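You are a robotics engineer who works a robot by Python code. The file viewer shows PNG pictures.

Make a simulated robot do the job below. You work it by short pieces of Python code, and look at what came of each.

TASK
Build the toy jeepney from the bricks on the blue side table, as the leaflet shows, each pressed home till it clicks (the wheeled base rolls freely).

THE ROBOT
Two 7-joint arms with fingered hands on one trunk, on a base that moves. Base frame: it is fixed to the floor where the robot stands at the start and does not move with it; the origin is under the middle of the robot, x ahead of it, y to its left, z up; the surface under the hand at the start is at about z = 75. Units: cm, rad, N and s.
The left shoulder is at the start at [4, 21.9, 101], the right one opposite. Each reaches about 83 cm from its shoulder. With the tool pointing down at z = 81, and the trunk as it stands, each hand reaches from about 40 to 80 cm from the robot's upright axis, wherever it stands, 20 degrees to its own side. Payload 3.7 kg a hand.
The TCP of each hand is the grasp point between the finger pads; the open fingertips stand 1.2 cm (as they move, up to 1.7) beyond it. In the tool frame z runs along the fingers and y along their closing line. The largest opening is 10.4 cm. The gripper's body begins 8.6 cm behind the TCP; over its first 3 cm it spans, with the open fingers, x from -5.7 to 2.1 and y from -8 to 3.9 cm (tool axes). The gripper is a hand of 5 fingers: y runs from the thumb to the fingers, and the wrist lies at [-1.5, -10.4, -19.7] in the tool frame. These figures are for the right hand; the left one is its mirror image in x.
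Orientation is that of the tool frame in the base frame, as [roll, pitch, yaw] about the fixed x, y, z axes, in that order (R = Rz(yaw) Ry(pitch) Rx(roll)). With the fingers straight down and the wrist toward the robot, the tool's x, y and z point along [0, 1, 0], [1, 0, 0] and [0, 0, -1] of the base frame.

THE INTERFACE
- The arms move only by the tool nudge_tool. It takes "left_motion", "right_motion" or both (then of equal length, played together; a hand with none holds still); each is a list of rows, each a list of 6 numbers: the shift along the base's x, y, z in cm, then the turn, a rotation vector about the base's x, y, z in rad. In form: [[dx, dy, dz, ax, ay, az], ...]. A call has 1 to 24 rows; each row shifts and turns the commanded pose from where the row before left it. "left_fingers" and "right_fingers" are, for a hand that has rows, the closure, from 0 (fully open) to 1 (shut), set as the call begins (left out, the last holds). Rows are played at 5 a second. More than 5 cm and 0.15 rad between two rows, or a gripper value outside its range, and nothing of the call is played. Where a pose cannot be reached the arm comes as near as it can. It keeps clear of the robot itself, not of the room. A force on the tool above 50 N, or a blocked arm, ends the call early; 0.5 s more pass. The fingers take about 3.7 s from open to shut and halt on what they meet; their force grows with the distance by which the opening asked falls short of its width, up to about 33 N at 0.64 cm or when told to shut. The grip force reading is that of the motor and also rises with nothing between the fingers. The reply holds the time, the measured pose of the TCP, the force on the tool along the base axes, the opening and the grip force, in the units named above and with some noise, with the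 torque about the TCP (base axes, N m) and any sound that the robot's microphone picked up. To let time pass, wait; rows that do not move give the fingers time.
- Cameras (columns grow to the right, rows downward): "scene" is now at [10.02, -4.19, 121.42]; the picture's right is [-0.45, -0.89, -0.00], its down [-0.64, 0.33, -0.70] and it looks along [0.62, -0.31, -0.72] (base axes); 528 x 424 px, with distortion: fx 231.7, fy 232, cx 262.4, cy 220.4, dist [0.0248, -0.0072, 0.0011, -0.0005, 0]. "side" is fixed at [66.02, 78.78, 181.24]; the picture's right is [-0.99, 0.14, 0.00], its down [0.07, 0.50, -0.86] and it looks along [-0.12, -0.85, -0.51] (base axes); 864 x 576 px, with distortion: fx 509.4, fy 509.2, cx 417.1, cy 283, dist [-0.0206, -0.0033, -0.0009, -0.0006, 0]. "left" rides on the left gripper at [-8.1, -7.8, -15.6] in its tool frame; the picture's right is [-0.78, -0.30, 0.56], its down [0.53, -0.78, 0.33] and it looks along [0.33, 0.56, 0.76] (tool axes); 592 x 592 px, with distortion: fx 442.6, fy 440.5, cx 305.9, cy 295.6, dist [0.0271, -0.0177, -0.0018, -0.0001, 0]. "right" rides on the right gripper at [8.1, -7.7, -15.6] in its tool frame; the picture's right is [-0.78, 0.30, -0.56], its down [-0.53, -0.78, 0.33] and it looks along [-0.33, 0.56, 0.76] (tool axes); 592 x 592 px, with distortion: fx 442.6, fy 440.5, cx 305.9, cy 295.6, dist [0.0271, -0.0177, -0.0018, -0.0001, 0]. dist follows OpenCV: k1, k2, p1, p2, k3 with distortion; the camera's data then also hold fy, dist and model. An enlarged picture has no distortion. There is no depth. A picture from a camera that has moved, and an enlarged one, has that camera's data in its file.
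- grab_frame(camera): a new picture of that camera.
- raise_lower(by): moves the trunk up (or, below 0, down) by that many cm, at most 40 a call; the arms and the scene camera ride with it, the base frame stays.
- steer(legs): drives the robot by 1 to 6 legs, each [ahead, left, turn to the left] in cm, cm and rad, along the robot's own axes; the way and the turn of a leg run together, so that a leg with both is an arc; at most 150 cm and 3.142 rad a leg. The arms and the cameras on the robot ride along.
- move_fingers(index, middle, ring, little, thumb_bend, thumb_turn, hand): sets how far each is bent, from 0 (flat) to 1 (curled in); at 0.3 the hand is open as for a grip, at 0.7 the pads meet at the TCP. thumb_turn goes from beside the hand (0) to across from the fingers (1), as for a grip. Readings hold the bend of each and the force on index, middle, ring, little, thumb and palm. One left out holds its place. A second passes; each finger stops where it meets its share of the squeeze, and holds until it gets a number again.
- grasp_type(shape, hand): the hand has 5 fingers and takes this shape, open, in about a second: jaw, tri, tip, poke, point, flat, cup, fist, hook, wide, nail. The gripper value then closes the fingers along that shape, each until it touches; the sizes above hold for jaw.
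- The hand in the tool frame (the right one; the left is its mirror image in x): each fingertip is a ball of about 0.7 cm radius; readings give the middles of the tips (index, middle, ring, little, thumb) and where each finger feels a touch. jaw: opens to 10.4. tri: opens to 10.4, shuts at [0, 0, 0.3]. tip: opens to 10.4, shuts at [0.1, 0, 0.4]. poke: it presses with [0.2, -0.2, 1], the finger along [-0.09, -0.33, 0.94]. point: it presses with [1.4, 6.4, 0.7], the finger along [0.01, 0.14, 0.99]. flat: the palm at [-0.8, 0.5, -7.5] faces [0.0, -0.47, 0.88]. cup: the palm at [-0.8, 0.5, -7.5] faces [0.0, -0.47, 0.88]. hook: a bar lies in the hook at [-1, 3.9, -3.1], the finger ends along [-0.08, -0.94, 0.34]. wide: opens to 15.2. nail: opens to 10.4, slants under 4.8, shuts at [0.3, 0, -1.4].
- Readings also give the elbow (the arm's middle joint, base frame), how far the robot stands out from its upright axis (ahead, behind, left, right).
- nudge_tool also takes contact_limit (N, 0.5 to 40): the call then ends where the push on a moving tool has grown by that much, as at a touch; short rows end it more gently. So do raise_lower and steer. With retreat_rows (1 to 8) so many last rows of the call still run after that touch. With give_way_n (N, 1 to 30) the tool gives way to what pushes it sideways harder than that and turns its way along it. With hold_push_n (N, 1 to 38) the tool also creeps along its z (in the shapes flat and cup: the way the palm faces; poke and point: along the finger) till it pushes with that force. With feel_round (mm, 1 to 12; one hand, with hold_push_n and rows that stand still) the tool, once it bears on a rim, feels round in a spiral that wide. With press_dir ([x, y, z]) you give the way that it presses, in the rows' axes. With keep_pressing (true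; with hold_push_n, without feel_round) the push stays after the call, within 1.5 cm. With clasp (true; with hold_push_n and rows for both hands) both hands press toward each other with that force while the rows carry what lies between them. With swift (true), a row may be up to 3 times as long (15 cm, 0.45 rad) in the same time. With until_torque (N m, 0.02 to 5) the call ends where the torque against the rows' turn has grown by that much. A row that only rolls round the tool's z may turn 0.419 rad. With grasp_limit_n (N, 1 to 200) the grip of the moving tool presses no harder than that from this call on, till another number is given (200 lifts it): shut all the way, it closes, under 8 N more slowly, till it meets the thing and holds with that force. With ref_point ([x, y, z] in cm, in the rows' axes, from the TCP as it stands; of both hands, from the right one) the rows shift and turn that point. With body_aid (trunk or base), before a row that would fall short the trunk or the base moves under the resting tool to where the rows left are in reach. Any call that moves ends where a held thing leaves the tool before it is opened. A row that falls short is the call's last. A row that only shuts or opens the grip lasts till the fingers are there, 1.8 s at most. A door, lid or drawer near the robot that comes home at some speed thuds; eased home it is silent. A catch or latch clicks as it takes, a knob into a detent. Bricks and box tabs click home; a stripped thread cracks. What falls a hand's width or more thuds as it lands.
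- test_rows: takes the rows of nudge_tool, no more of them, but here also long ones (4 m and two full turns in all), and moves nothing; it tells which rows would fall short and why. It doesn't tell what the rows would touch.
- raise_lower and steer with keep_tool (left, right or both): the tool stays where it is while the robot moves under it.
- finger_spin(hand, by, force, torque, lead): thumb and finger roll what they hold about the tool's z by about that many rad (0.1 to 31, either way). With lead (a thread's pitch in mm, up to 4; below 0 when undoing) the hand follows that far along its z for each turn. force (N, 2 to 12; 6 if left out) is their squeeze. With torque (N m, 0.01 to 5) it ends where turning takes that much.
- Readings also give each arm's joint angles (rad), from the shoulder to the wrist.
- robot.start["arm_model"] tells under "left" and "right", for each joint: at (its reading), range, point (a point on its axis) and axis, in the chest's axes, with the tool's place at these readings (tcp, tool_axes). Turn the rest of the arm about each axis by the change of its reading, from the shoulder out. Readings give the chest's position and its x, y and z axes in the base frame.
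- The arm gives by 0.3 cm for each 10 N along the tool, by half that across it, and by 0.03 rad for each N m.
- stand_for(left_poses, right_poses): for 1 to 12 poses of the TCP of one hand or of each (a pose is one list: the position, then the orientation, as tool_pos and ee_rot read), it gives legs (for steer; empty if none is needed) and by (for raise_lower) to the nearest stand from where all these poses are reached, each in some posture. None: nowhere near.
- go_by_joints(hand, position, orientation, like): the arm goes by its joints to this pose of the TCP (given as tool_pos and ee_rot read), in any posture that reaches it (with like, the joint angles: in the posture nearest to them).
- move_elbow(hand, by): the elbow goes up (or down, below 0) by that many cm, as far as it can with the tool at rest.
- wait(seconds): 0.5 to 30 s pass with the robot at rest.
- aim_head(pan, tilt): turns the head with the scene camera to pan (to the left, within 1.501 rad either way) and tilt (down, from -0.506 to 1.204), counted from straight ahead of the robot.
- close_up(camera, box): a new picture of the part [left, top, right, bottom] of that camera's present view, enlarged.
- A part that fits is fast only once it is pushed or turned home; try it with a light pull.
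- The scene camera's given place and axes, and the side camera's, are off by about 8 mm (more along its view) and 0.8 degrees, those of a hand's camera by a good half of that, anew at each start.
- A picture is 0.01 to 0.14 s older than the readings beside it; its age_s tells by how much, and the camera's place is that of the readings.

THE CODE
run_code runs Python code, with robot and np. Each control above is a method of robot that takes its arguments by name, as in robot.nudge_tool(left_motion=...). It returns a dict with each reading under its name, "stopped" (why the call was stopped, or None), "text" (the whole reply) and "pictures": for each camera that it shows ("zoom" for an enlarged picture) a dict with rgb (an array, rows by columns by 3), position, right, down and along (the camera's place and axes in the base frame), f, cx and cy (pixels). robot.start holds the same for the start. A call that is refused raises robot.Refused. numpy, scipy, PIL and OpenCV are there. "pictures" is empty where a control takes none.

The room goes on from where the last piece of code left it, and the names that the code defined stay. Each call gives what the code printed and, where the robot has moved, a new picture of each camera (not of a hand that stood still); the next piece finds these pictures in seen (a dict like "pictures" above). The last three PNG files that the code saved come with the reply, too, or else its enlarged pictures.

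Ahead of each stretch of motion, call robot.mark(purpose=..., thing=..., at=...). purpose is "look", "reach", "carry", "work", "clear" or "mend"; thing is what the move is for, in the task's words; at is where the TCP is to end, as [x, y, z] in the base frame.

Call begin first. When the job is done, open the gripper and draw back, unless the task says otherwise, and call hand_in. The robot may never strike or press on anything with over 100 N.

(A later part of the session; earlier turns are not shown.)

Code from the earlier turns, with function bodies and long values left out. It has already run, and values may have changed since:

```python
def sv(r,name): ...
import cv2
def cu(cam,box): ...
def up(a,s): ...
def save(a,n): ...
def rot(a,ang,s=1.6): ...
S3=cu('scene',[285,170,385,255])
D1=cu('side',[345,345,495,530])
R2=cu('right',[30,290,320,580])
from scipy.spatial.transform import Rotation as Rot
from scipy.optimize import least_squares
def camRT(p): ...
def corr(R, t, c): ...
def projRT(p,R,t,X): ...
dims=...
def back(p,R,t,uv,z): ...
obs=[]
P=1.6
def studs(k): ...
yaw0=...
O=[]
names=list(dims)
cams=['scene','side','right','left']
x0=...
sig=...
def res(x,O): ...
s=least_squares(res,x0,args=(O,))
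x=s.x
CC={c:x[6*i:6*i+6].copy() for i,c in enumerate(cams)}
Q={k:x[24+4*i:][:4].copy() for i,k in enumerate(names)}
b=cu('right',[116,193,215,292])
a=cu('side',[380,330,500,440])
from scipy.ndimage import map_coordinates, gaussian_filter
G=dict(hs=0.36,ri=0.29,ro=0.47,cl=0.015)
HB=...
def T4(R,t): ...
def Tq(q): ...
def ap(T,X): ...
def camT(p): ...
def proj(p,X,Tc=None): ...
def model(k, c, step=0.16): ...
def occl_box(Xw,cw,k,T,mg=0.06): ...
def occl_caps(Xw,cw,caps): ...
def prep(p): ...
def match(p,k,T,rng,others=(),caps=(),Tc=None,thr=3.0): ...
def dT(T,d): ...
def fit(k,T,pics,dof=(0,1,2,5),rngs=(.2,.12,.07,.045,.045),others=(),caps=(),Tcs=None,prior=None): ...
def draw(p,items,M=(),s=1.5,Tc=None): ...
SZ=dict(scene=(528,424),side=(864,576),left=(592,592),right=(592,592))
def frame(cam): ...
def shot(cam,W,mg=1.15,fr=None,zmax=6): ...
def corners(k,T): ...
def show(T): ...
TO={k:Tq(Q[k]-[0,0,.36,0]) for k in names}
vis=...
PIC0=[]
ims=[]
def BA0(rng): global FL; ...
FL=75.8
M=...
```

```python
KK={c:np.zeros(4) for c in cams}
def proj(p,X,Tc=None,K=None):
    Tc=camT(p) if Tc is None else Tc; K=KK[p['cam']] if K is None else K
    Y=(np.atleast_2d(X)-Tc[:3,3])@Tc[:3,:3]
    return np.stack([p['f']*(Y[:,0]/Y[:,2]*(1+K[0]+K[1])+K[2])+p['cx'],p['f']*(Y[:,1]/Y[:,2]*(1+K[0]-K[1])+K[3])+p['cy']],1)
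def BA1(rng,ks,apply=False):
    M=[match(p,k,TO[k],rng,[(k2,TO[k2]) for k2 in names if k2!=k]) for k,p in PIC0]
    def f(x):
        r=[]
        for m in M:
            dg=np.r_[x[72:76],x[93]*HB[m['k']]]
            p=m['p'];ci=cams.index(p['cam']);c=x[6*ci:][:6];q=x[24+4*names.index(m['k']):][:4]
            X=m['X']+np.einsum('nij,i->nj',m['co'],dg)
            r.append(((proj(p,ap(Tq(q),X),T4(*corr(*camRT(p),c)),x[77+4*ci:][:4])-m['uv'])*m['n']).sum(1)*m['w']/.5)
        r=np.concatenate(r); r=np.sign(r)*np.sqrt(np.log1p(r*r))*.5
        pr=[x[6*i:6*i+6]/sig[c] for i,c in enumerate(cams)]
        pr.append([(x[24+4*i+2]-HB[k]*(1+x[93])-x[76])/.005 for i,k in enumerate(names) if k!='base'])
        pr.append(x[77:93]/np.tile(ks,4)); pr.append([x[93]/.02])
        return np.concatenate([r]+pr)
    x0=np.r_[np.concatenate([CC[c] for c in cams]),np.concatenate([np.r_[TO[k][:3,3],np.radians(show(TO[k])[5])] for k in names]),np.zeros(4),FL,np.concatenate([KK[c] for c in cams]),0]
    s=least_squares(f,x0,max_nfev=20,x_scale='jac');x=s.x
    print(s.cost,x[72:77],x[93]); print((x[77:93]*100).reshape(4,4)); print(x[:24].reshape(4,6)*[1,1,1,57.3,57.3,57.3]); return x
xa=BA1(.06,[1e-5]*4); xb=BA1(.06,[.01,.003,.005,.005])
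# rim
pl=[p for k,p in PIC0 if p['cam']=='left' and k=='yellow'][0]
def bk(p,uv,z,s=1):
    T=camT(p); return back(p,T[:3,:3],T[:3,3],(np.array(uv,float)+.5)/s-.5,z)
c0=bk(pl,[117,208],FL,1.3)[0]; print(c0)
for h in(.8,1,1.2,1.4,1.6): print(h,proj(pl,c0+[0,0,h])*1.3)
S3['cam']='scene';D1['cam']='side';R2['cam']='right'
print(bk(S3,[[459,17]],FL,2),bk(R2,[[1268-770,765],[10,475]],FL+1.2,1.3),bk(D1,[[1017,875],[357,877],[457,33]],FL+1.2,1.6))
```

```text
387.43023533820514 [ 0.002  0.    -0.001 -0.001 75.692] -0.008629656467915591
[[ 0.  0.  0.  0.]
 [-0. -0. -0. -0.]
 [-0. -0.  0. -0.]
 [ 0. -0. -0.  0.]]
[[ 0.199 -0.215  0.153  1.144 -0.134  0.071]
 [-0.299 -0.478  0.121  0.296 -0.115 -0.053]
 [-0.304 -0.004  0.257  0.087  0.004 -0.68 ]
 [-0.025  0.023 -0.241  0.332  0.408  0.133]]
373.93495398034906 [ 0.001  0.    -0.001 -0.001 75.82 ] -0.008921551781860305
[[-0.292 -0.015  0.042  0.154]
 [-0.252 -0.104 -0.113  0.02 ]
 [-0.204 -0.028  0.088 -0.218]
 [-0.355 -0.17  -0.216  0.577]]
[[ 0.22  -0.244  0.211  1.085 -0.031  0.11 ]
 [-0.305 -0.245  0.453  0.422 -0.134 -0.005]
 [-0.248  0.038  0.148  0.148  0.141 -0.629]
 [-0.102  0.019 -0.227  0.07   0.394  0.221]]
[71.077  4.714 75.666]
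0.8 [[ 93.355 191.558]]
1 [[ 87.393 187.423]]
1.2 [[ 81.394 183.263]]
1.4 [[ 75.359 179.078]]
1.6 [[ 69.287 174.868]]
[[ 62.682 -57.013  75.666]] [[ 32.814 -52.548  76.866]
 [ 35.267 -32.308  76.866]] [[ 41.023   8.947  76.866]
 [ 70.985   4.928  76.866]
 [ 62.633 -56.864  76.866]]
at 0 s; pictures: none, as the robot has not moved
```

```python
def Rphi(phi): return Rot.from_euler('xyz',[np.pi,0,np.pi/2+np.radians(phi)]).as_matrix()
ST=robot.start
def toolT(h,r=None):
    r=r or ST; return T4(Rot.from_euler('xyz',r[h+'_ee_rot']).as_matrix(),np.array(r[h+'_tool_pos'],float))
def testseq(h,seq):
    T=toolT(h); p=T[:3,3]; ph=np.degrees(np.arctan2(T[1,1],T[0,1])); rows=[]
    for q in seq:
        rows.append([float(v) for v in np.r_[np.array(q[:3])-p,0,0,np.radians(q[3]-ph)]]); p=np.array(q[:3],float); ph=q[3]
    r=robot.test_rows(**{h+'_motion':rows}); return r
Tb=TO['base']
def bp(u,v,z): return list(ap(Tb,[u,v,z]))
for nm,h,seq in [
 ('yellow','left',[[66.1,2.2,86,-63],[66.1,2.2,77.3,-63],[66.1,2.2,86,-63],bp(1.6,0,7)+[-96.6],bp(1.6,0,1.6)+[-96.6],bp(-1.6,0,1.6)+[-96.6]]),
 ('plate','left',[[51.6,-1.7,76.8,14.4],[51.6,-1.7,88,14.4],bp(-1.6,0,7)+[-6.6],[41.3,-18,77.3,-21.5],[41.3,-18,77.3,-111.5]]),
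 ('grey','right',[[57.6,-14.3,86,85.3],[57.6,-14.3,77.3,85.3],[57.6,-14.3,86,85.3],bp(4.8,0,7)+[-6.6],bp(4.8,0,1.6)+[-6.6]]),
 ('red1','right',[[61.7,-23.5,86,77.8],[61.7,-23.5,77.3,77.8]]),
 ('red2','right',[[42.4,-47.2,86,79.2],[42.4,-47.2,77.3,79.2]]),
 ('blue2','right',[[54.2,-51,86,69],[54.2,-51,79,69]]),
 ('white','right',[[37.9,-35.5,86,37],[37.9,-35.5,79,37],[37.9,-35.5,92,37],bp(2.4,0,12)+[83.4],bp(2.4,0,5.5)+[83.4]]),
 ('orange','right',[[47.7,-42.8,77.3,-6.2],[47.7,-42.8,92,-6.2],bp(2.4,0,13)+[83.4],bp(2.4,0,8)+[83.4]]),
 ('green','right',[[41.3,-18,88,68.5],[41.3,-18,77.3,68.5]]),
 ]:
    print(nm,testseq(h,seq)['text'])
```

```text
yellow left hand would fall short: row 1, 2, 3, 4, 5, 6 (row 1: joint 7 at its end (1 is at the shoulder); short by 7.6 cm and 0.384 rad; another posture of the arm reaches the last pose; with body_aid the robot looks for a place from which the rows are in reach)
left fingertips at the last pose, as now bent (base frame): [[48.0, -23.7, 80.3], [49.7, -24.0, 80.2], [51.4, -24.3, 80.6], [52.9, -24.2, 82.5], [50.0, -12.1, 80.4]]
plate left hand would fall short: row 5 (row 5: joint 7 at its end (1 is at the shoulder); short by 0.0 cm and 0.576 rad; another posture of the arm reaches the last pose; with body_aid the robot looks for a place from which the rows are in reach)
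left fingertips at the last pose, as now bent (base frame): [[38.6, -23.0, 77.1], [40.1, -23.7, 77.0], [41.7, -24.4, 77.4], [43.2, -24.7, 79.3], [43.4, -12.3, 77.2]]
grey right hand would fall short: row 1, 2, 3, 4 (row 1: joint 7 at its end (1 is at the shoulder); short by 22.9 cm and 0.925 rad; another posture of the arm reaches the last pose; with body_aid the robot looks for a place from which the rows are in reach)
right fingertips at the last pose, as now bent (base frame): [[55.8, -11.8, 80.4], [55.7, -13.5, 80.3], [55.5, -15.2, 80.7], [55.1, -16.7, 82.6], [44.1, -11.0, 80.5]]
red1 right hand would fall short: row 1, 2 (row 1: joint 7 at its end (1 is at the shoulder); short by 23.0 cm and 0.925 rad; another posture of the arm reaches the last pose; with body_aid the robot looks for a place from which the rows are in reach)
right fingertips at the last pose, as now bent (base frame): [[62.2, -17.6, 77.2], [63.9, -17.9, 77.1], [65.6, -18.2, 77.5], [67.0, -18.7, 79.4], [60.3, -29.2, 77.3]]
red2 right hand would fall short: row 1, 2 (row 1: joint 7 at its end (1 is at the shoulder); short by 19.1 cm and 1.047 rad; another posture of the arm reaches the last pose; with body_aid the robot looks for a place from which the rows are in reach)
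right fingertips at the last pose, as now bent (base frame): [[42.8, -41.3, 77.2], [44.5, -41.5, 77.1], [46.1, -41.8, 77.5], [47.6, -42.3, 79.4], [41.2, -52.9, 77.3]]
blue2 right hand would fall short: row 1, 2 (row 1: joint 7 at its end (1 is at the shoulder); short by 23.2 cm and 0.942 rad; no clear posture reaches the last pose from here; it does with the base 10.0 cm ahead and 0.0 to the left; it does with the tool turned by [-0.087, -0.244, 0.0] rad about the base axes; with body_aid the robot looks for a place from which the rows are in reach)
right fingertips at the last pose, as now bent (base frame): [[55.6, -45.3, 78.9], [57.2, -45.8, 78.8], [58.8, -46.4, 79.2], [60.1, -47.1, 81.1], [51.9, -56.4, 79.0]]
white right hand would fall short: row 1, 2, 3, 4, 5 (row 1: joint 7 at its end (1 is at the shoulder); short by 8.6 cm and 0.244 rad; another posture of the arm reaches the last pose; with body_aid the robot looks for a place from which the rows are in reach)
right fingertips at the last pose, as now bent (base frame): [[49.7, -8.3, 84.3], [51.4, -8.4, 84.2], [53.1, -8.6, 84.6], [54.6, -9.0, 86.5], [49.0, -20.0, 84.4]]
orange right hand would fall short: row 3, 4 (row 3: joint 7 at its end (1 is at the shoulder); short by 18.1 cm and 1.012 rad; another posture of the arm reaches the last pose; with body_aid the robot looks for a place from which the rows are in reach)
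right fingertips at the last pose, as now bent (base frame): [[49.7, -8.3, 86.8], [51.4, -8.4, 86.7], [53.1, -8.6, 87.1], [54.6, -9.0, 89.0], [49.0, -20.0, 86.9]]
green right hand would fall short: row 1, 2 (row 1: joint 7 at its end (1 is at the shoulder); short by 10.7 cm and 0.454 rad; another posture of the arm reaches the last pose; with body_aid the robot looks for a place from which the rows are in reach)
right fingertips at the last pose, as now bent (base frame): [[42.8, -12.3, 77.2], [44.4, -12.8, 77.1], [46.0, -13.4, 77.5], [47.3, -14.2, 79.4], [39.0, -23.4, 77.3]]
at 0 s; pictures: scene, side
```

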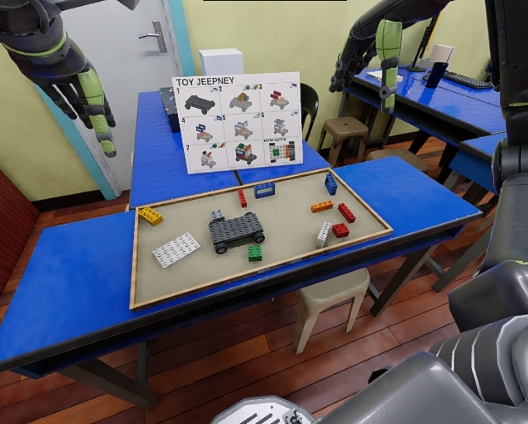

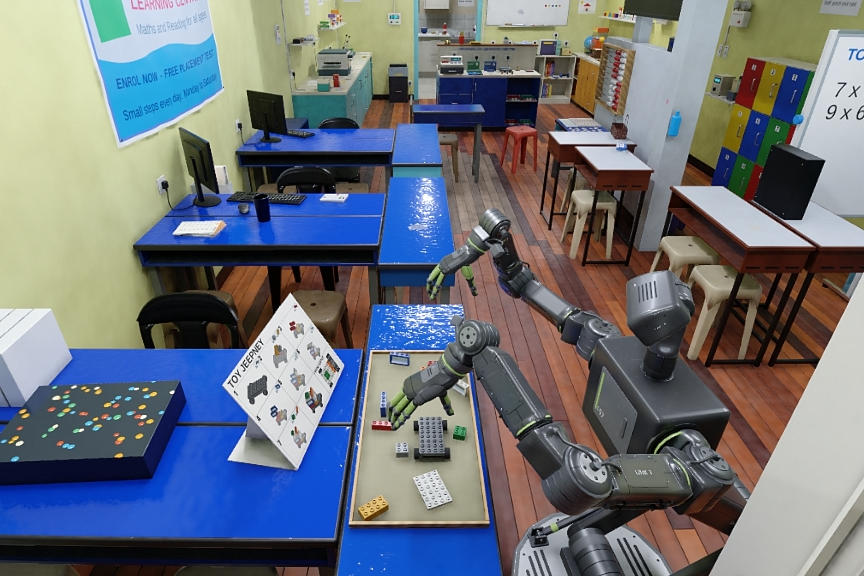

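```python
AM=robot.start['arm_model']
def FK(h,q,pts=False):
    m=AM[h]; T=np.eye(4); Ps=[]
    for i in range(7):
        a=np.array(m['axis'][i]);a=a/np.linalg.norm(a);p=np.array(m['point'][i]);R=cv2.Rodrigues(a*(q[i]-m['at'][i]))[0]
        Ps.append(ap(T,p)); T=T@T4(R,p-R@p)
    A=np.array(m['tool_axes']).T;u,_,vt=np.linalg.svd(A)
    T=T@T4(u@vt,np.array(m['tcp']))
    return (T,np.array(Ps)) if pts else T
def chestT(r): return T4(np.array(r['chest axes']).T,np.array(r['chest position']))
for h in('left','right'): print(show(chestT(ST)@FK(h,ST[h+'_joint angles'])),show(toolT(h)))
def IK(h,Tw,q0,ch,wm=0.3):
    Tt=np.linalg.inv(ch)@Tw; rg=np.array(AM[h]['range']); mid=rg.mean(1);hw=(rg[:,1]-rg[:,0])/2
    def f(q):
        T=FK(h,q); return np.r_[(T[:3,3]-Tt[:3,3]),30*Rot.from_matrix(T[:3,:3]@Tt[:3,:3].T).as_rotvec(),wm*((q-mid)/hw)**3]
    s=least_squares(f,np.clip(q0,rg[:,0]+.01,rg[:,1]-.01),bounds=(rg[:,0],rg[:,1]),max_nfev=60)
    return s.x,np.linalg.norm(s.fun[:6]),np.min(np.minimum(s.x-rg[:,0],rg[:,1]-s.x))
def flip(q): q=np.array(q,float);q[4]+=np.pi;q[5]*=-1;q[6]+=np.pi;return q
PL=dict(left=[('yellow',[66.1,2.2,77.3,-63]),('yellowEnd',[66.1,2.2,77.3,27]),('yellow117',[66.1,2.2,77.3,117]),('ypl',bp(1.6,0,1.6)+[-96.6]),('ypl83',bp(1.6,0,1.6)+[83.4]),('plate',[51.6,-1.7,76.8,14.4]),('ppl',bp(-1.6,0,7)+[-6.6]),('grey',[57.6,-14.3,77.3,-94.7]),('green',[41.3,-18,77.3,-21.5])],
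 right=[('grey',[57.6,-14.3,77.3,85.3]),('gpl',bp(4.8,0,1.6)+[-6.6]),('red1',[61.7,-23.5,77.3,77.8]),('red1b',[61.7,-23.5,77.3,-102.2]),('red2',[42.4,-47.2,77.3,79.2]),('red2b',[42.4,-47.2,77.3,-100.8]),('blue1',[61,-30.9,79,-6.4]),('blue2',[54.2,-51,79,69]),('blue2b',[54.2,-51,79,-111]),('white',[37.9,-35.5,79,37]),('wpl',bp(2.4,0,5.5)+[83.4]),('wplb',bp(-2.4,0,5.5)+[-96.6]),('orange',[47.7,-42.8,77.3,-6.2]),('green',[41.3,-18,77.3,-21.5]),('grpl',bp(-3.2,0,11)+[-6.6]),('opl',bp(2.4,0,11)+[83.4])])
ch=chestT(ST)
for h in PL:
    for nm,q in PL[h]:
        o=[]
        for q0 in(np.array(AM[h]['at']),flip(AM[h]['at'])):
            s,e,mg=IK(h,T4(Rphi(q[3]),q[:3]),q0,ch); o.append(f"{s.round(1)} e{e:.1f} m{mg:.2f} ez{ap(ch,FK(h,s,True)[1][3])[2]:.0f}")
        print(h,nm,' | '.join(o))
```

```text
[  54.325    1.363  104.41  -179.992   -0.043   89.933] [  54.54     1.16   104.38  -179.851   -0.      89.954]
[ 39.955 -37.511 108.946 179.937   0.108  90.01 ] [ 40.23  -37.69  108.8   179.966   0.057  90.069]
left yellow [ 1.7  0.3 -2.   1.3 -1.6  0.5 -3. ] e9.3 m0.00 ez105 | [ 1.4  0.1 -1.1  0.6  1.5 -1.1 -0.8] e0.0 m0.48 ez96
left yellowEnd [ 1.6 -0.  -1.8  0.8 -2.   1.3 -1.7] e0.0 m0.38 ez101 | [ 1.5 -0.  -1.5  0.8  0.8 -1.4  1.4] e0.0 m0.39 ez98
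left yellow117 [ 1.5 -0.4 -1.7  0.1 -1.8  1.9 -0.7] e8.9 m0.04 ez99 | [ 1.5 -0.4 -1.2  0.1  0.7 -1.9  2.4] e8.9 m0.03 ez99
left ypl [ 1.9  0.1 -2.1  1.6 -1.6  0.4 -3. ] e11.0 m0.00 ez110 | [ 1.4 -0.  -1.3  1.   1.7 -1.2 -0.7] e0.0 m0.37 ez97
left ypl83 [ 1.6 -0.4 -1.6  0.8 -1.8  2.  -0.5] e5.4 m0.00 ez102 | [ 1.6 -0.4 -1.6  0.8  1.3 -2.   2.6] e5.4 m0.00 ez102
left plate [ 1.7  0.1 -1.9  1.6 -2.1  1.4 -1.3] e0.0 m0.54 ez106 | [ 1.6  0.2 -1.8  1.6  1.  -1.5  1.8] e0.0 m0.51 ez102
left ppl [ 1.8 -0.2 -1.7  1.3 -1.9  1.3 -1.7] e0.0 m0.19 ez109 | [ 1.8 -0.2 -1.6  1.3  1.1 -1.4  1.4] e0.0 m0.19 ez106
left grey [ 1.9 -0.  -2.3  1.5 -1.6  0.2 -3. ] e13.9 m0.00 ez110 | [ 1.5 -0.4 -1.1  0.2  1.6 -1.3 -1.2] e0.6 m0.04 ez99
left green [ 1.7 -0.1 -1.8  1.6 -2.1  1.3 -1.6] e0.0 m0.27 ez104 | [ 1.5 -0.1 -1.7  1.6  0.9 -1.4  1.5] e0.0 m0.29 ez99
right grey [ 2.1  0.5 -2.6  1.8 -1.8  0.1 -3. ] e14.0 m0.00 ez113 | [ 1.3  0.5 -1.2  1.1  1.8 -1.4 -1. ] e0.0 m0.65 ez94
right gpl [ 1.8  0.6 -1.8  2.  -2.1  1.3 -1.6] e0.0 m0.54 ez105 | [ 1.6  0.7 -1.7  2.   0.9 -1.4  1.5] e0.0 m0.54 ez102
right red1 [ 2.   0.7 -2.6  1.7 -1.8  0.1 -3. ] e16.1 m0.00 ez111 | [ 1.3  0.5 -1.1  0.7  1.8 -1.4 -1.2] e0.0 m0.57 ez95
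right red1b [ 1.6  0.1 -2.   0.6 -1.7  1.8 -0.9] e0.0 m0.22 ez102 | [ 1.6  0.1 -1.9  0.6  1.3 -1.8  2.2] e0.0 m0.18 ez101
right red2 [ 1.9  1.3 -2.6  1.9 -2.5  0.1 -3. ] e24.5 m0.00 ez102 | [ 1.1  1.3 -1.   1.2  2.1 -1.5 -1.5] e0.0 m0.46 ez97
right red2b [ 1.8  1.2 -2.   1.8 -2.   1.8 -0.8] e0.0 m0.20 ez103 | [ 1.7  1.2 -1.9  1.8  1.1 -1.8  2.3] e0.0 m0.16 ez102
right blue1 [ 1.6  0.9 -1.7  1.5 -2.   1.  -2.3] e0.0 m0.71 ez101 | [ 1.3  0.9 -1.3  1.5  1.  -1.2  0.8] e0.0 m0.84 ez96
right blue2 [ 2.   1.2 -2.6  1.7 -2.2  0.1 -3. ] e23.7 m0.00 ez104 | [ 1.5  0.7 -1.   0.1  1.7 -1.7 -1.8] e0.8 m0.11 ez100
right blue2b [ 1.7  0.8 -2.   1.  -1.9  1.7 -1.1] e0.0 m0.30 ez104 | [ 1.7  0.8 -1.8  1.   1.2 -1.8  2.1] e0.0 m0.25 ez102
right white [-0.2  2.2 -0.3  2.2 -1.6  0.1 -3. ] e3.9 m0.00 ez118 | [ 0.8  1.7 -0.9  2.1  1.7 -0.8 -0.3] e0.0 m0.42 ez103
right wpl [ 2.3  0.6 -2.6  2.1 -1.7  0.2 -3. ] e12.5 m0.00 ez118 | [ 1.4  0.8 -1.2  1.6  1.9 -1.3 -0.7] e0.0 m0.69 ez97
right wplb [ 2.1  0.3 -2.2  1.5 -1.3  1.8 -0.5] e0.0 m0.24 ez114 | [ 2.1  0.3 -2.2  1.5  1.8 -1.8  2.7] e0.0 m0.24 ez114
right orange [ 1.2  1.4 -1.3  1.9 -2.   1.  -2.5] e0.0 m0.52 ez99 | [ 0.8  1.4 -0.9  1.9  1.1 -1.   0.6] e0.0 m0.65 ez97
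right green [ 1.8  0.8 -1.9  2.3 -2.2  1.5 -1.2] e0.0 m0.19 ez104 | [ 1.6  0.8 -1.8  2.3  0.9 -1.6  1.9] e0.0 m0.19 ez102
right grpl [ 1.9  0.9 -1.7  2.  -1.9  1.4 -1.9] e0.0 m0.49 ez108 | [ 1.9  0.9 -1.6  2.   1.2 -1.4  1.3] e0.0 m0.49 ez107
right opl [ 2.2  0.8 -2.1  2.1 -1.6  0.6 -3. ] e14.2 m0.00 ez113 | [ 1.5  0.8 -1.2  1.5  1.9 -1.4 -0.7] e0.0 m0.63 ez101
at 0 s; pictures: none, as the robot has not moved
```

```python
def tri_pt(obsl):
    A=np.zeros((3,3));b=np.zeros(3)
    for p,uv in obsl:
        T=camT(p); d=T[:3,:3]@np.array([(uv[0]-p['cx'])/p['f'],(uv[1]-p['cy'])/p['f'],1]);d/=np.linalg.norm(d)
        Mx=np.eye(3)-np.outer(d,d);A+=Mx;b+=Mx@T[:3,3]
    return np.linalg.solve(A,b)
fs=frame('scene');fd=frame('side')
for a,b in(((187,174),(297,470)),((303,163),(344,364)),((172,76),(222,384)),((300,72),(291,293))): print(tri_pt([(fs,a),(fd,b)]))
for h,q in(('left',[64,3,92,-63]),('right',[52,-30,98,60]),('right',[57.6,-14.3,90,85.3])):
    qa=np.array(ST[h+'_joint angles']); qb,e,mg=IK(h,T4(Rphi(q[3]),q[:3]),flip(qa),ch); print(h,qb,e,mg)
    for u in np.linspace(0,1,9):
        T,Ps=FK(h,qa+(qb-qa)*u,True); T=ch@T; print('  ',T[:3,3].round(1),T[:3,2].round(2),ap(ch,Ps[3]).round(0))
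```

```text
[ 84.42  -12.271  75.704]
[ 72.161 -53.072  75.468]
[ 98.78  -17.045 102.139]
[ 86.165 -57.251 101.557]
left [ 1.631  0.173 -1.191  0.73   1.654 -1.322 -0.56 ] 0.002141868644469673 0.5742168046918958
   [ 54.3   1.4 104.4] [-0.  0. -1.] [ 33.  27. 112.]
   [ 50.5  -9.7 106.1] [-0.29 -0.54 -0.79] [ 33.  27. 111.]
   [ 48.9 -16.3 115.3] [-0.45 -0.87 -0.18] [ 34.  27. 110.]
   [ 53.6 -15.7 126.3] [-0.25 -0.82  0.52] [ 34.  27. 109.]
   [ 64.   -8.7 131.3] [ 0.28 -0.43  0.86] [ 34.  26. 108.]
   [ 74.5   0.1 126. ] [0.8  0.03 0.6 ] [ 35.  26. 107.]
   [ 79.    5.7 112.7] [ 0.95  0.29 -0.08] [ 35.  26. 106.]
   [74.6  6.  99. ] [ 0.63  0.23 -0.74] [ 35.  26. 105.]
   [64.  3. 92.] [ 0. -0. -1.] [ 35.  26. 103.]
right [ 1.759  0.981 -1.289  1.327  1.962 -1.499 -0.609] 0.0015544442061566123 0.5086216537499697
   [ 40.  -37.5 108.9] [ 0. -0. -1.] [ 18. -50. 104.]
   [ 41.  -24.7 113. ] [-0.06  0.56 -0.83] [ 18. -50. 104.]
   [ 39.1 -17.4 123.5] [-0.28  0.92 -0.25] [ 19. -50. 105.]
   [ 41.  -19.5 135.8] [-0.32  0.8   0.51] [ 20. -49. 105.]
   [ 49.5 -28.5 141.4] [0.04 0.26 0.96] [ 20. -49. 105.]
   [ 60.6 -37.2 135.4] [ 0.58 -0.29  0.76] [ 21. -48. 105.]
   [ 66.7 -39.8 120.4] [ 0.87 -0.49  0.02] [ 22. -48. 105.]
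   [ 63.2 -35.9 105.3] [ 0.63 -0.3  -0.72] [ 22. -48. 105.]
   [ 52. -30.  98.] [ 0.  0. -1.] [ 23. -47. 105.]
right [ 1.576  0.52  -1.233  1.025  1.929 -1.493 -0.95 ] 0.001638473234558932 0.514110926725434
   [ 40.  -37.5 108.9] [ 0. -0. -1.] [ 18. -50. 104.]
   [ 42.1 -23.4 112.7] [-0.09  0.55 -0.83] [ 20. -49. 104.]
   [ 41.4 -15.  123. ] [-0.35  0.9  -0.25] [ 22. -48. 104.]
   [ 45.4 -16.  134.5] [-0.37  0.78  0.51] [ 24. -46. 104.]
   [ 56.6 -22.7 138.4] [0.05 0.28 0.96] [ 26. -44. 104.]
   [ 69.6 -27.9 129.8] [ 0.64 -0.19  0.74] [ 28. -42. 103.]
   [ 75.5 -26.9 112.7] [ 0.94 -0.35  0.01] [ 30. -40. 103.]
   [ 70.3 -20.7  96.8] [ 0.66 -0.2  -0.72] [ 31. -38. 102.]
   [ 57.6 -14.3  90. ] [ 0.  0. -1.] [ 32. -36. 102.]
at 0 s; pictures: none, as the robot has not moved
```

```python
LOG=[]
def rep(r,h):
    global ST
    ST=r; LOG.append({k:v for k,v in r.items() if k!='pictures'})
    std=set(robot.start.keys())
    print('t',r['clock'],'stop',r['stopped'],h,np.array(r[h+'_tool_pos']),np.degrees(np.array(r[h+'_ee_rot'])-[0,0,np.pi/2]).round(2),'F',r[h+'_contact_force'],'M',r[h+'_moment'],'gap',r[h+'_finger_gap'],'grip',r[h+'_grip_force'],r[h+'_finger forces'],{k:v for k,v in r.items() if k not in std})
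    return r
def L(a): return np.asarray(a,float).round(5).tolist()
def eul(R): return L(Rot.from_matrix(R).as_euler('xyz'))
tg=[65.8,2.0,90]
robot.mark(purpose='reach',thing='yellow 2x4 brick',at=[65.8,2.0,77.4])
r=rep(robot.grasp_type(shape='tri',hand='left'),'left'); print(r['left_fingertips'],r['left_bend'])
qb,e,mg=IK('left',T4(Rphi(-63.1),tg),flip(ST['left_joint angles']),ch)
r=rep(robot.go_by_joints(hand='left',position=tg,orientation=eul(Rphi(-63.1)),like=L(qb)),'left'); print(r['text'])
```

```text
t 0.9 stop None left [ 54.53   1.2  104.37] [-179.85    0.     -0.05] F [-0.2, -0.8, -0.2] M [0.0, -0.02, 0.0] gap 10.22 grip 0.1 [0.0, 0.0, 0.1, 0.0, 0.0, 0.0] {}
[[-0.87, 5.86, 0.28], [0.89, 5.87, 0.38], [2.53, -0.9, -4.97], [3.73, -0.92, -5.61], [-0.05, -5.94, 0.17]] [0.31, 0.3, 0.92, 0.92, 0.3, 0.97]
t 6.8 stop None left [65.88  1.97 89.97] [-179.91   -0.11  -62.96] F [-0.6, -1.1, -0.8] M [-0.02, -0.01, -0.05] gap 10.22 grip 0.1 [0.0, 0.0, 0.0, 0.0, 0.0, 0.0] {}
clock: 6.8
left_tool_pos: [65.88, 1.97, 89.97]
left_ee_rot: [-3.14, -0.002, 0.472]
left_contact_force: [-0.6, -1.1, -0.8]
left_moment: [-0.02, -0.01, -0.05]
left_finger_gap: 10.22
left_grip_force: 0.1
left_shape: tri
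left_bend: [0.31, 0.3, 0.95, 0.96, 0.3, 0.97]
left_finger forces: [0.0, 0.0, 0.0, 0.0, 0.0, 0.0]
left_fingertips: [[-0.87, 5.86, 0.28], [0.89, 5.87, 0.38], [2.5, -0.71, -5.49], [3.6, -0.73, -6.2], [-0.03, -5.97, 0.24]]
left_joint angles: [1.59, 0.073, -1.061, 0.571, 1.525, -1.335, -0.649]
left_elbow: [35.7, 22.55, 102.37]
right_tool_pos: [40.23, -37.69, 108.82]
right_ee_rot: [-3.14, -0.001, 1.57]
right_contact_force: [0.3, -1.3, -0.1]
right_moment: [0.03, 0.01, 0.02]
right_finger_gap: 10.37
right_grip_force: 0.1
right_shape: jaw
right_bend: [0.3, 0.3, 0.3, 0.3, 0.3, 0.97]
right_finger forces: [0.0, 0.1, 0.0, 0.0, 0.0, 0.0]
right_fingertips: [[0.6, 5.77, 0.32], [-1.1, 5.89, 0.4], [-2.74, 5.92, 0.02], [-4.27, 5.67, -1.92], [0.03, -5.93, 0.18]]
right_joint angles: [1.714, 1.148, -0.686, 1.78, -1.695, 2.018, -2.627]
right_elbow: [17.82, -50.54, 104.5]
trunk travel left (down, up): [-24.6, 22.5]
robot x, y, heading: [-0.01, 0.01, -0.005]
stands out: [72.4, 42.0, 30.0, 57.9]
chest position: [0.11, -0.22, 100.78]
chest axes: [[1.0, 0.0, -0.0019], [0.0, 1.0, 0.0017], [0.0019, -0.0017, 1.0]]
head pan, tilt: [-0.469, 0.799]
at 7 s; pictures: scene, left, side
```

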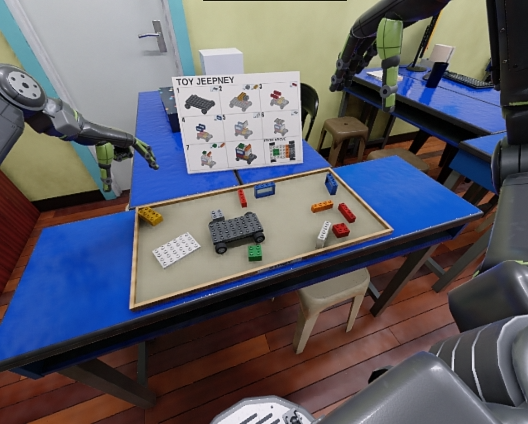

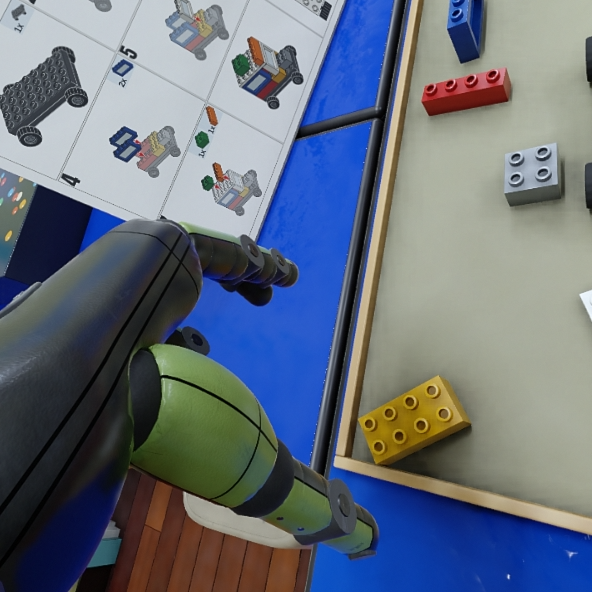

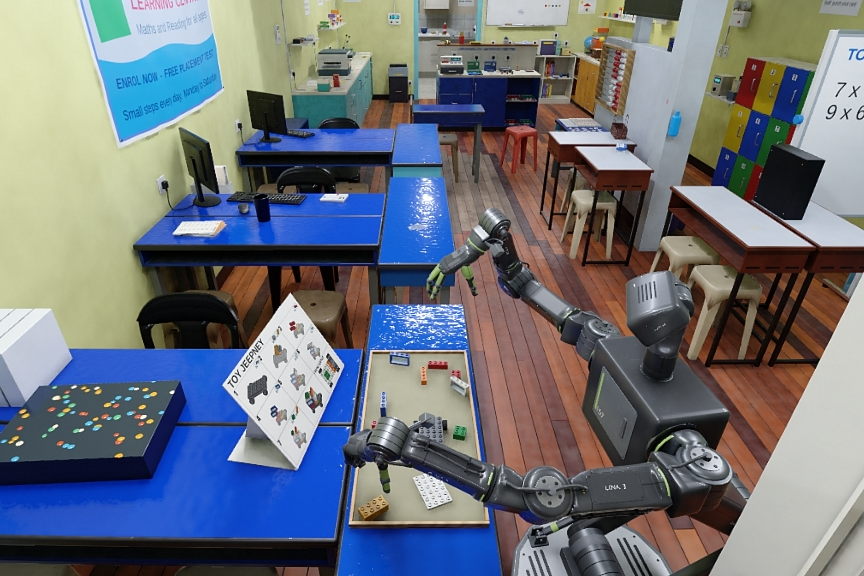

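```python
def coarse(p,k,T,R=0.7,others=(),caps=(),Tc=None):
    Tc=camT(p) if Tc is None else Tc; cw=Tc[:3,3]
    X,tg,co,kind=model(k,ap(np.linalg.inv(T),cw)); W=ap(T,X); uv=proj(p,W,Tc)
    t2=proj(p,ap(T,X+tg*.01),Tc)-uv; t2/=np.linalg.norm(t2,axis=1)[:,None]; nr=np.c_[-t2[:,1],t2[:,0]]
    h,w=p['rgb'].shape[:2]; ok=(uv[:,0]>0)&(uv[:,0]<w)&(uv[:,1]>0)&(uv[:,1]<h)
    for k2,T2 in others: ok&=~occl_box(W,cw,k2,T2)
    if len(caps): ok&=~occl_caps(W,cw,caps)
    uv=uv[ok];nr=nr[ok]; dep=(T[:3,3]-cw)@Tc[:3,2]; sc=p['f']/dep; sg=max(.6,.025*sc)
    gx=[gaussian_filter(c,sg,order=(0,1))*sg for c in prep(p)];gy=[gaussian_filter(c,sg,order=(1,0))*sg for c in prep(p)]
    A=sum(a*a for a in gx);B=sum(a*b for a,b in zip(gx,gy));C=sum(a*a for a in gy)
    g=np.arange(-R*sc,R*sc+.1,max(1,sg)); D=np.stack(np.meshgrid(g,g),-1).reshape(-1,2)
    U=np.round(uv[None]+D[:,None]).astype(int); u=np.clip(U[...,0],0,w-1);v=np.clip(U[...,1],0,h-1)
    en=A[v,u]*nr[:,0]**2+2*B[v,u]*nr[:,0]*nr[:,1]+C[v,u]*nr[:,1]**2; tot=A[v,u]+C[v,u]
    s=((2*en-tot)/(tot+16)).mean(1); d=D[s.argmax()]/sc
    T=T.copy(); T[:3,3]+=Tc[:3,0]*d[0]+Tc[:3,1]*d[1]; return T,s.max()
def fit1(p,k,T,R=0.7,dof=(0,1,2,3,4,5),others=(),caps=(),Tc=None):
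    T1,s=coarse(p,k,T,R,others,caps,Tc); T2,M=fit(k,T1,[p],dof,(.12,.08,.05,.04),others,caps,None if Tc is None else [Tc]); return T2,M[0],s
CAL=[]   # (view id, match)
for k,p in PIC0:
    T2,m,s=fit1(p,k,TO[k],.15,(0,1,2,5),[(k2,TO[k2]) for k2 in names if k2!=k]); CAL.append((p['cam']+'0',m))
def addview(cam,vid,ks,R=.7,caps=()):
    fr=frame(cam); ims=[]
    for k in ks:
        p=shot(cam,corners(k,TO[k]),1.3,fr); T2,m,s=fit1(p,k,TO[k],R,others=[(k2,TO[k2]) for k2 in names if k2!=k],caps=caps)
        print(k,round(s,2),len(m['off']),np.median(np.abs(m['off'])).round(2),show(T2)-show(TO[k])); CAL.append((vid,m)); ims.append(draw(p,[(k,T2)],[m],1))
    save(np.hstack(ims[:3]),'a.png')
TO0={k:v.copy() for k,v in TO.items()}
def BA2(upd=names):
    global FL
    vids=sorted(set(v for v,m in CAL)); base_={id(m):camRT(m['p']) for v,m in CAL}
    def f(x):
        r=[]
        for v,m in CAL:
            p=m['p'];c=x[6*cams.index(p['cam']):][:6]+x[74+6*vids.index(v):][:6];q=x[24+4*names.index(m['k']):][:4]
            r.append(((proj(p,ap(Tq(q),m['X'][::2]*(1+x[73])),T4(*corr(*base_[id(m)],c)))-m['uv'][::2])*m['n'][::2]).sum(1)*m['w'][::2]/max(.5,m['sc']*.012))
        r=np.concatenate(r); r=np.sign(r)*np.sqrt(2*(np.sqrt(1+r*r)-1))*.5
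        pr=[x[6*i:6*i+6]/sig[c] for i,c in enumerate(cams)]
        pr.append([(x[24+4*i+2]-HB[k]-x[72])/.01 for i,k in enumerate(names) if k!='base']); pr.append([x[73]/.01])
        pr.append(x[74:]/np.tile([.03,.03,.03,.001,.001,.001],len(vids)))
        return np.concatenate([r]+pr)
    x0=np.r_[np.concatenate([CC[c] for c in cams]),np.concatenate([np.r_[TO0[k][:3,3],np.radians(show(TO0[k])[5])] for k in names]),FL,0,np.zeros(6*len(vids))]
    s=least_squares(f,x0,max_nfev=30,x_scale='jac');x=s.x; sd=np.sqrt(np.diag(np.linalg.inv(s.jac.T@s.jac)))
    for i,c in enumerate(cams): CC[c]=x[6*i:6*i+6].copy(); print(c,CC[c]*[1,1,1,57.3,57.3,57.3],sd[6*i:6*i+6]*[1,1,1,57.3,57.3,57.3])
    for i,k in enumerate(names):
        TO0[k]=Tq(x[24+4*i:][:4])
        if k in upd: TO[k]=TO0[k].copy(); print(k,show(TO[k]))
    FL=x[72]; print('cost',s.cost,'FL',FL,sd[72],'scale',x[73],sd[73]); print(vids);print(x[74:].reshape(-1,6)*[1,1,1,57.3,57.3,57.3])
addview('left','left1',['yellow','grey','red1'])
BA2()
print(show(np.linalg.inv(toolT('left'))@T4(*camRT(frame('left')))),show(np.linalg.inv(toolT('left',robot.start))@T4(*camRT(robot.start['pictures']['left']))))
print(show(np.linalg.inv(toolT('right'))@T4(*camRT(frame('right')))),show(np.linalg.inv(toolT('right',robot.start))@T4(*camRT(robot.start['pictures']['right']))))
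```

```text
yellow 0.93 339 0.16 [ 0.135 -0.057  0.158 -0.076  0.282  0.031]
grey 0.91 204 0.27 [ 0.114 -0.063  0.266  0.37   0.471 -0.101]
red1 0.96 222 0.18 [ 0.111 -0.104  0.293  0.976  0.097  0.153]
scene [ 0.077 -0.437  0.316  1.133 -0.074  0.082] [0.137 0.177 0.198 0.063 0.119 0.119]
side [-0.352 -0.475  0.802  0.299 -0.08  -0.012] [0.238 0.203 0.296 0.062 0.139 0.1  ]
right [-0.336 -0.18   0.255  0.051  0.039 -0.646] [0.15  0.121 0.194 0.104 0.087 0.123]
left [ 0.21  -0.234 -0.262  0.108  0.198  0.357] [0.139 0.101 0.177 0.098 0.086 0.124]
base [ 49.53  -16.587  79.189   0.      0.     83.402]
yellow [66.058  2.082 77.91   0.     0.    26.888]
plate [ 51.621  -1.773  76.643   0.      0.    104.361]
grey [ 57.572 -14.318  77.911   0.      0.     85.314]
green [ 41.417 -18.04   77.902   0.      0.     68.499]
spare [ 37.939 -41.09   77.915   0.      0.     78.275]
red1 [ 61.677 -23.499  77.908   0.      0.    167.742]
red2 [ 42.437 -47.036  77.913   0.      0.    169.163]
orange [ 47.703 -42.606  77.912   0.      0.     83.787]
blue1 [ 61.004 -30.789  79.829   0.      0.     83.627]
blue2 [ 54.203 -50.743  79.835   0.      0.    158.984]
white [ 37.995 -35.327  79.837   0.      0.    126.761]
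cost 222.4399719277602 FL 75.99233133571919 0.24202973956756318 scale -0.00617031214228497 0.002430205382598942
['left0', 'left1', 'right0', 'scene0', 'side0']
[[-0.017 -0.01  -0.021  0.061 -0.018 -0.   ]
 [ 0.019  0.007  0.019 -0.057  0.026  0.015]
 [-0.003 -0.002  0.001  0.002  0.002 -0.026]
 [ 0.    -0.002  0.     0.014 -0.001  0.001]
 [-0.001 -0.002  0.001  0.004 -0.001 -0.   ]]
[  -8.152   -7.661  -15.774   23.658  -33.855 -159.083] [  -8.036   -7.574  -15.52    23.681  -33.969 -159.173]
[  8.05   -7.671 -15.61   23.742  33.784 159.238] [  8.044  -7.631 -15.623  23.698  33.708 159.317]
at 7 s; pictures: a.png
```

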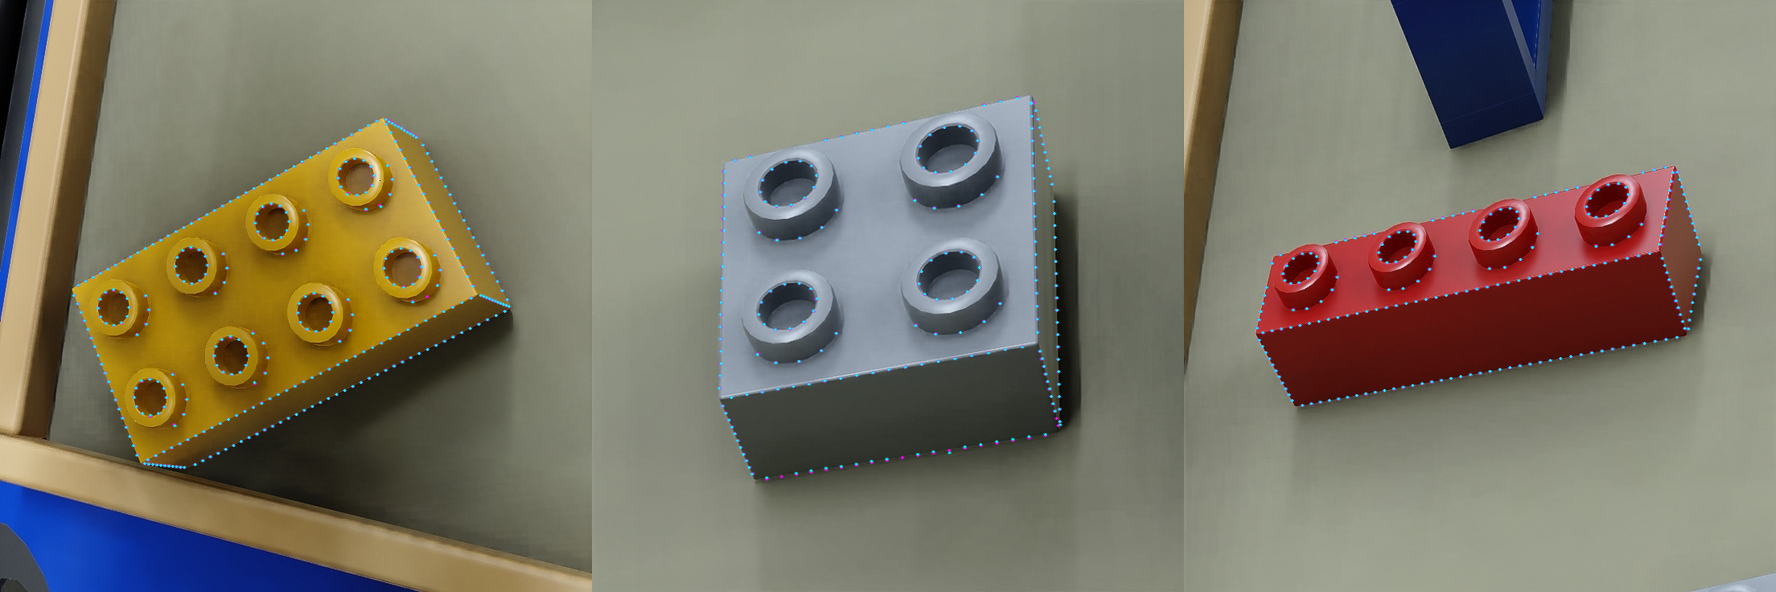

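```python
VT={'left0':toolT('left',robot.start),'right0':toolT('right',robot.start),'left1':toolT('left')}
VS={'left0':robot.start,'right0':robot.start,'left1':ST}
CMD={'left':T4(Rphi(-63.1),tg),'right':T4(Rphi(0),ST['right_tool_pos'])}
def ease(n):
    u=np.arange(n+1)/n; return 0.35*u+0.65*(1-np.cos(np.pi*u))/2
def rows_from(Ts):
    return [L(np.r_[b[:3,3]-a[:3,3],Rot.from_matrix(b[:3,:3]@a[:3,:3].T).as_rotvec()]) for a,b in zip(Ts[:-1],Ts[1:])]
def lerpT(a,b,u): return T4(Rot.from_rotvec(u*Rot.from_matrix(b[:3,:3]@a[:3,:3].T).as_rotvec()).as_matrix()@a[:3,:3],a[:3,3]+u*(b[:3,3]-a[:3,3]))
def path(Ts,v=3.0,w=0.11,blend=2.5,n=None):
    # polyline through poses with rounded corners, eased in time
    pts=[Ts[0]]
    for i in range(1,len(Ts)):
        a,b=Ts[i-1],Ts[i]; st=pts[-1]
        if i<len(Ts)-1:
            c=Ts[i+1]; la=np.linalg.norm(b[:3,3]-a[:3,3]);lc=np.linalg.norm(c[:3,3]-b[:3,3])
            e=lerpT(b,a,min(.45,blend/max(la,1e-6)));g=lerpT(b,c,min(.45,blend/max(lc,1e-6)))
            pts+=[lerpT(st,e,u) for u in np.linspace(0,1,12)[1:]]+[lerpT(lerpT(e,b,u),lerpT(b,g,u),u) for u in np.linspace(0,1,10)[1:]]
        else: pts+=[lerpT(st,b,u) for u in np.linspace(0,1,12)[1:]]
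    R_=np.array(rows_from(pts)); c=np.r_[0,np.cumsum(np.maximum(np.linalg.norm(R_[:,:3],axis=1)/v,np.linalg.norm(R_[:,3:],axis=1)/w)+1e-9)]
    n=n or max(2,int(np.ceil(c[-1]*1.1))); out=[]
    for s in ease(n)*c[-1]:
        i=min(np.searchsorted(c,s,'right')-1,len(pts)-2); out.append(lerpT(pts[i],pts[i+1],(s-c[i])/(c[i+1]-c[i])))
    return out
def gapc(g): return float(np.clip(1-g/10.4,0,1))
def go(h,way,gap=None,v=3.0,w=.11,blend=2.5,n=None,**kw):
    Ts=path([CMD[h]]+list(way),v,w,blend,n); rows=rows_from(Ts); i=0
    while i<len(rows):
        a={h+'_motion':rows[i:i+24]}
        if gap is not None and i==0: a[h+'_fingers']=gapc(gap)
        r=rep(robot.nudge_tool(**a,**kw),h); i+=24
        if r['stopped']: CMD[h]=toolT(h); print(r['text'][:600]); return r
    CMD[h]=Ts[-1]; return r
def TP(p,phi): return T4(Rphi(phi),np.array(p,float))
Ty=TO['yellow']; gp=ap(Ty,[-0.3,0,0])
r=go('left',[TP([gp[0],gp[1],80.6],-63.1)],gap=4.0,n=11); print(r['left_fingertips'],r['left_bend'])
VT['left2']=toolT('left');VS['left2']=ST
print(show(np.linalg.inv(toolT('left'))@T4(*camRT(frame('left')))),show(CMD['left']))
for v in('left0','left1','left2'): print(show(chestT(VS[v])@FK('left',VS[v]['left_joint angles']))[:3]-VT[v][:3,3])
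def views(W,cs=('scene','side'),name='b.png',mg=1.1):
    ims=[]
    for c in cs:
        p=shot(c,W,mg); ims.append(up(p['rgb'],700/p['rgb'].shape[0])[:700])
    save(np.hstack(ims),name)
def cube(c,r): return np.array(c)+r*np.array([[a,b,d] for a in(1,-1) for b in(1,-1) for d in(1,-1)])
views(cube(gp+[0,0,2],3.5))
```

```text
t 9.4 stop None left [65.8   1.87 80.54] [-179.91   -0.11  -62.96] F [0.7, 0.9, -0.1] M [-0.02, 0.02, -0.01] gap 3.85 grip 0.0 [0.0, 0.1, 0.0, 0.0, 0.1, 0.1] {"left joints allow a turn about the tool's z of": [0.175, -1.92]}
[[-0.88, 2.7, 0.38], [0.88, 2.64, 0.39], [2.5, -0.71, -5.49], [3.77, -0.78, -6.19], [0.03, -2.8, 0.29]] [0.55, 0.55, 0.95, 0.96, 0.55, 1.0]
[  -7.968   -7.713  -15.764   23.547  -33.884 -158.95 ] [ 65.79    1.946  80.6   180.      0.     26.9  ]
[-0.215  0.203  0.03 ]
[-0.3    0.098  0.099]
[-0.224  0.154  0.179]
at 9 s; pictures: scene, left, side, b.png
```

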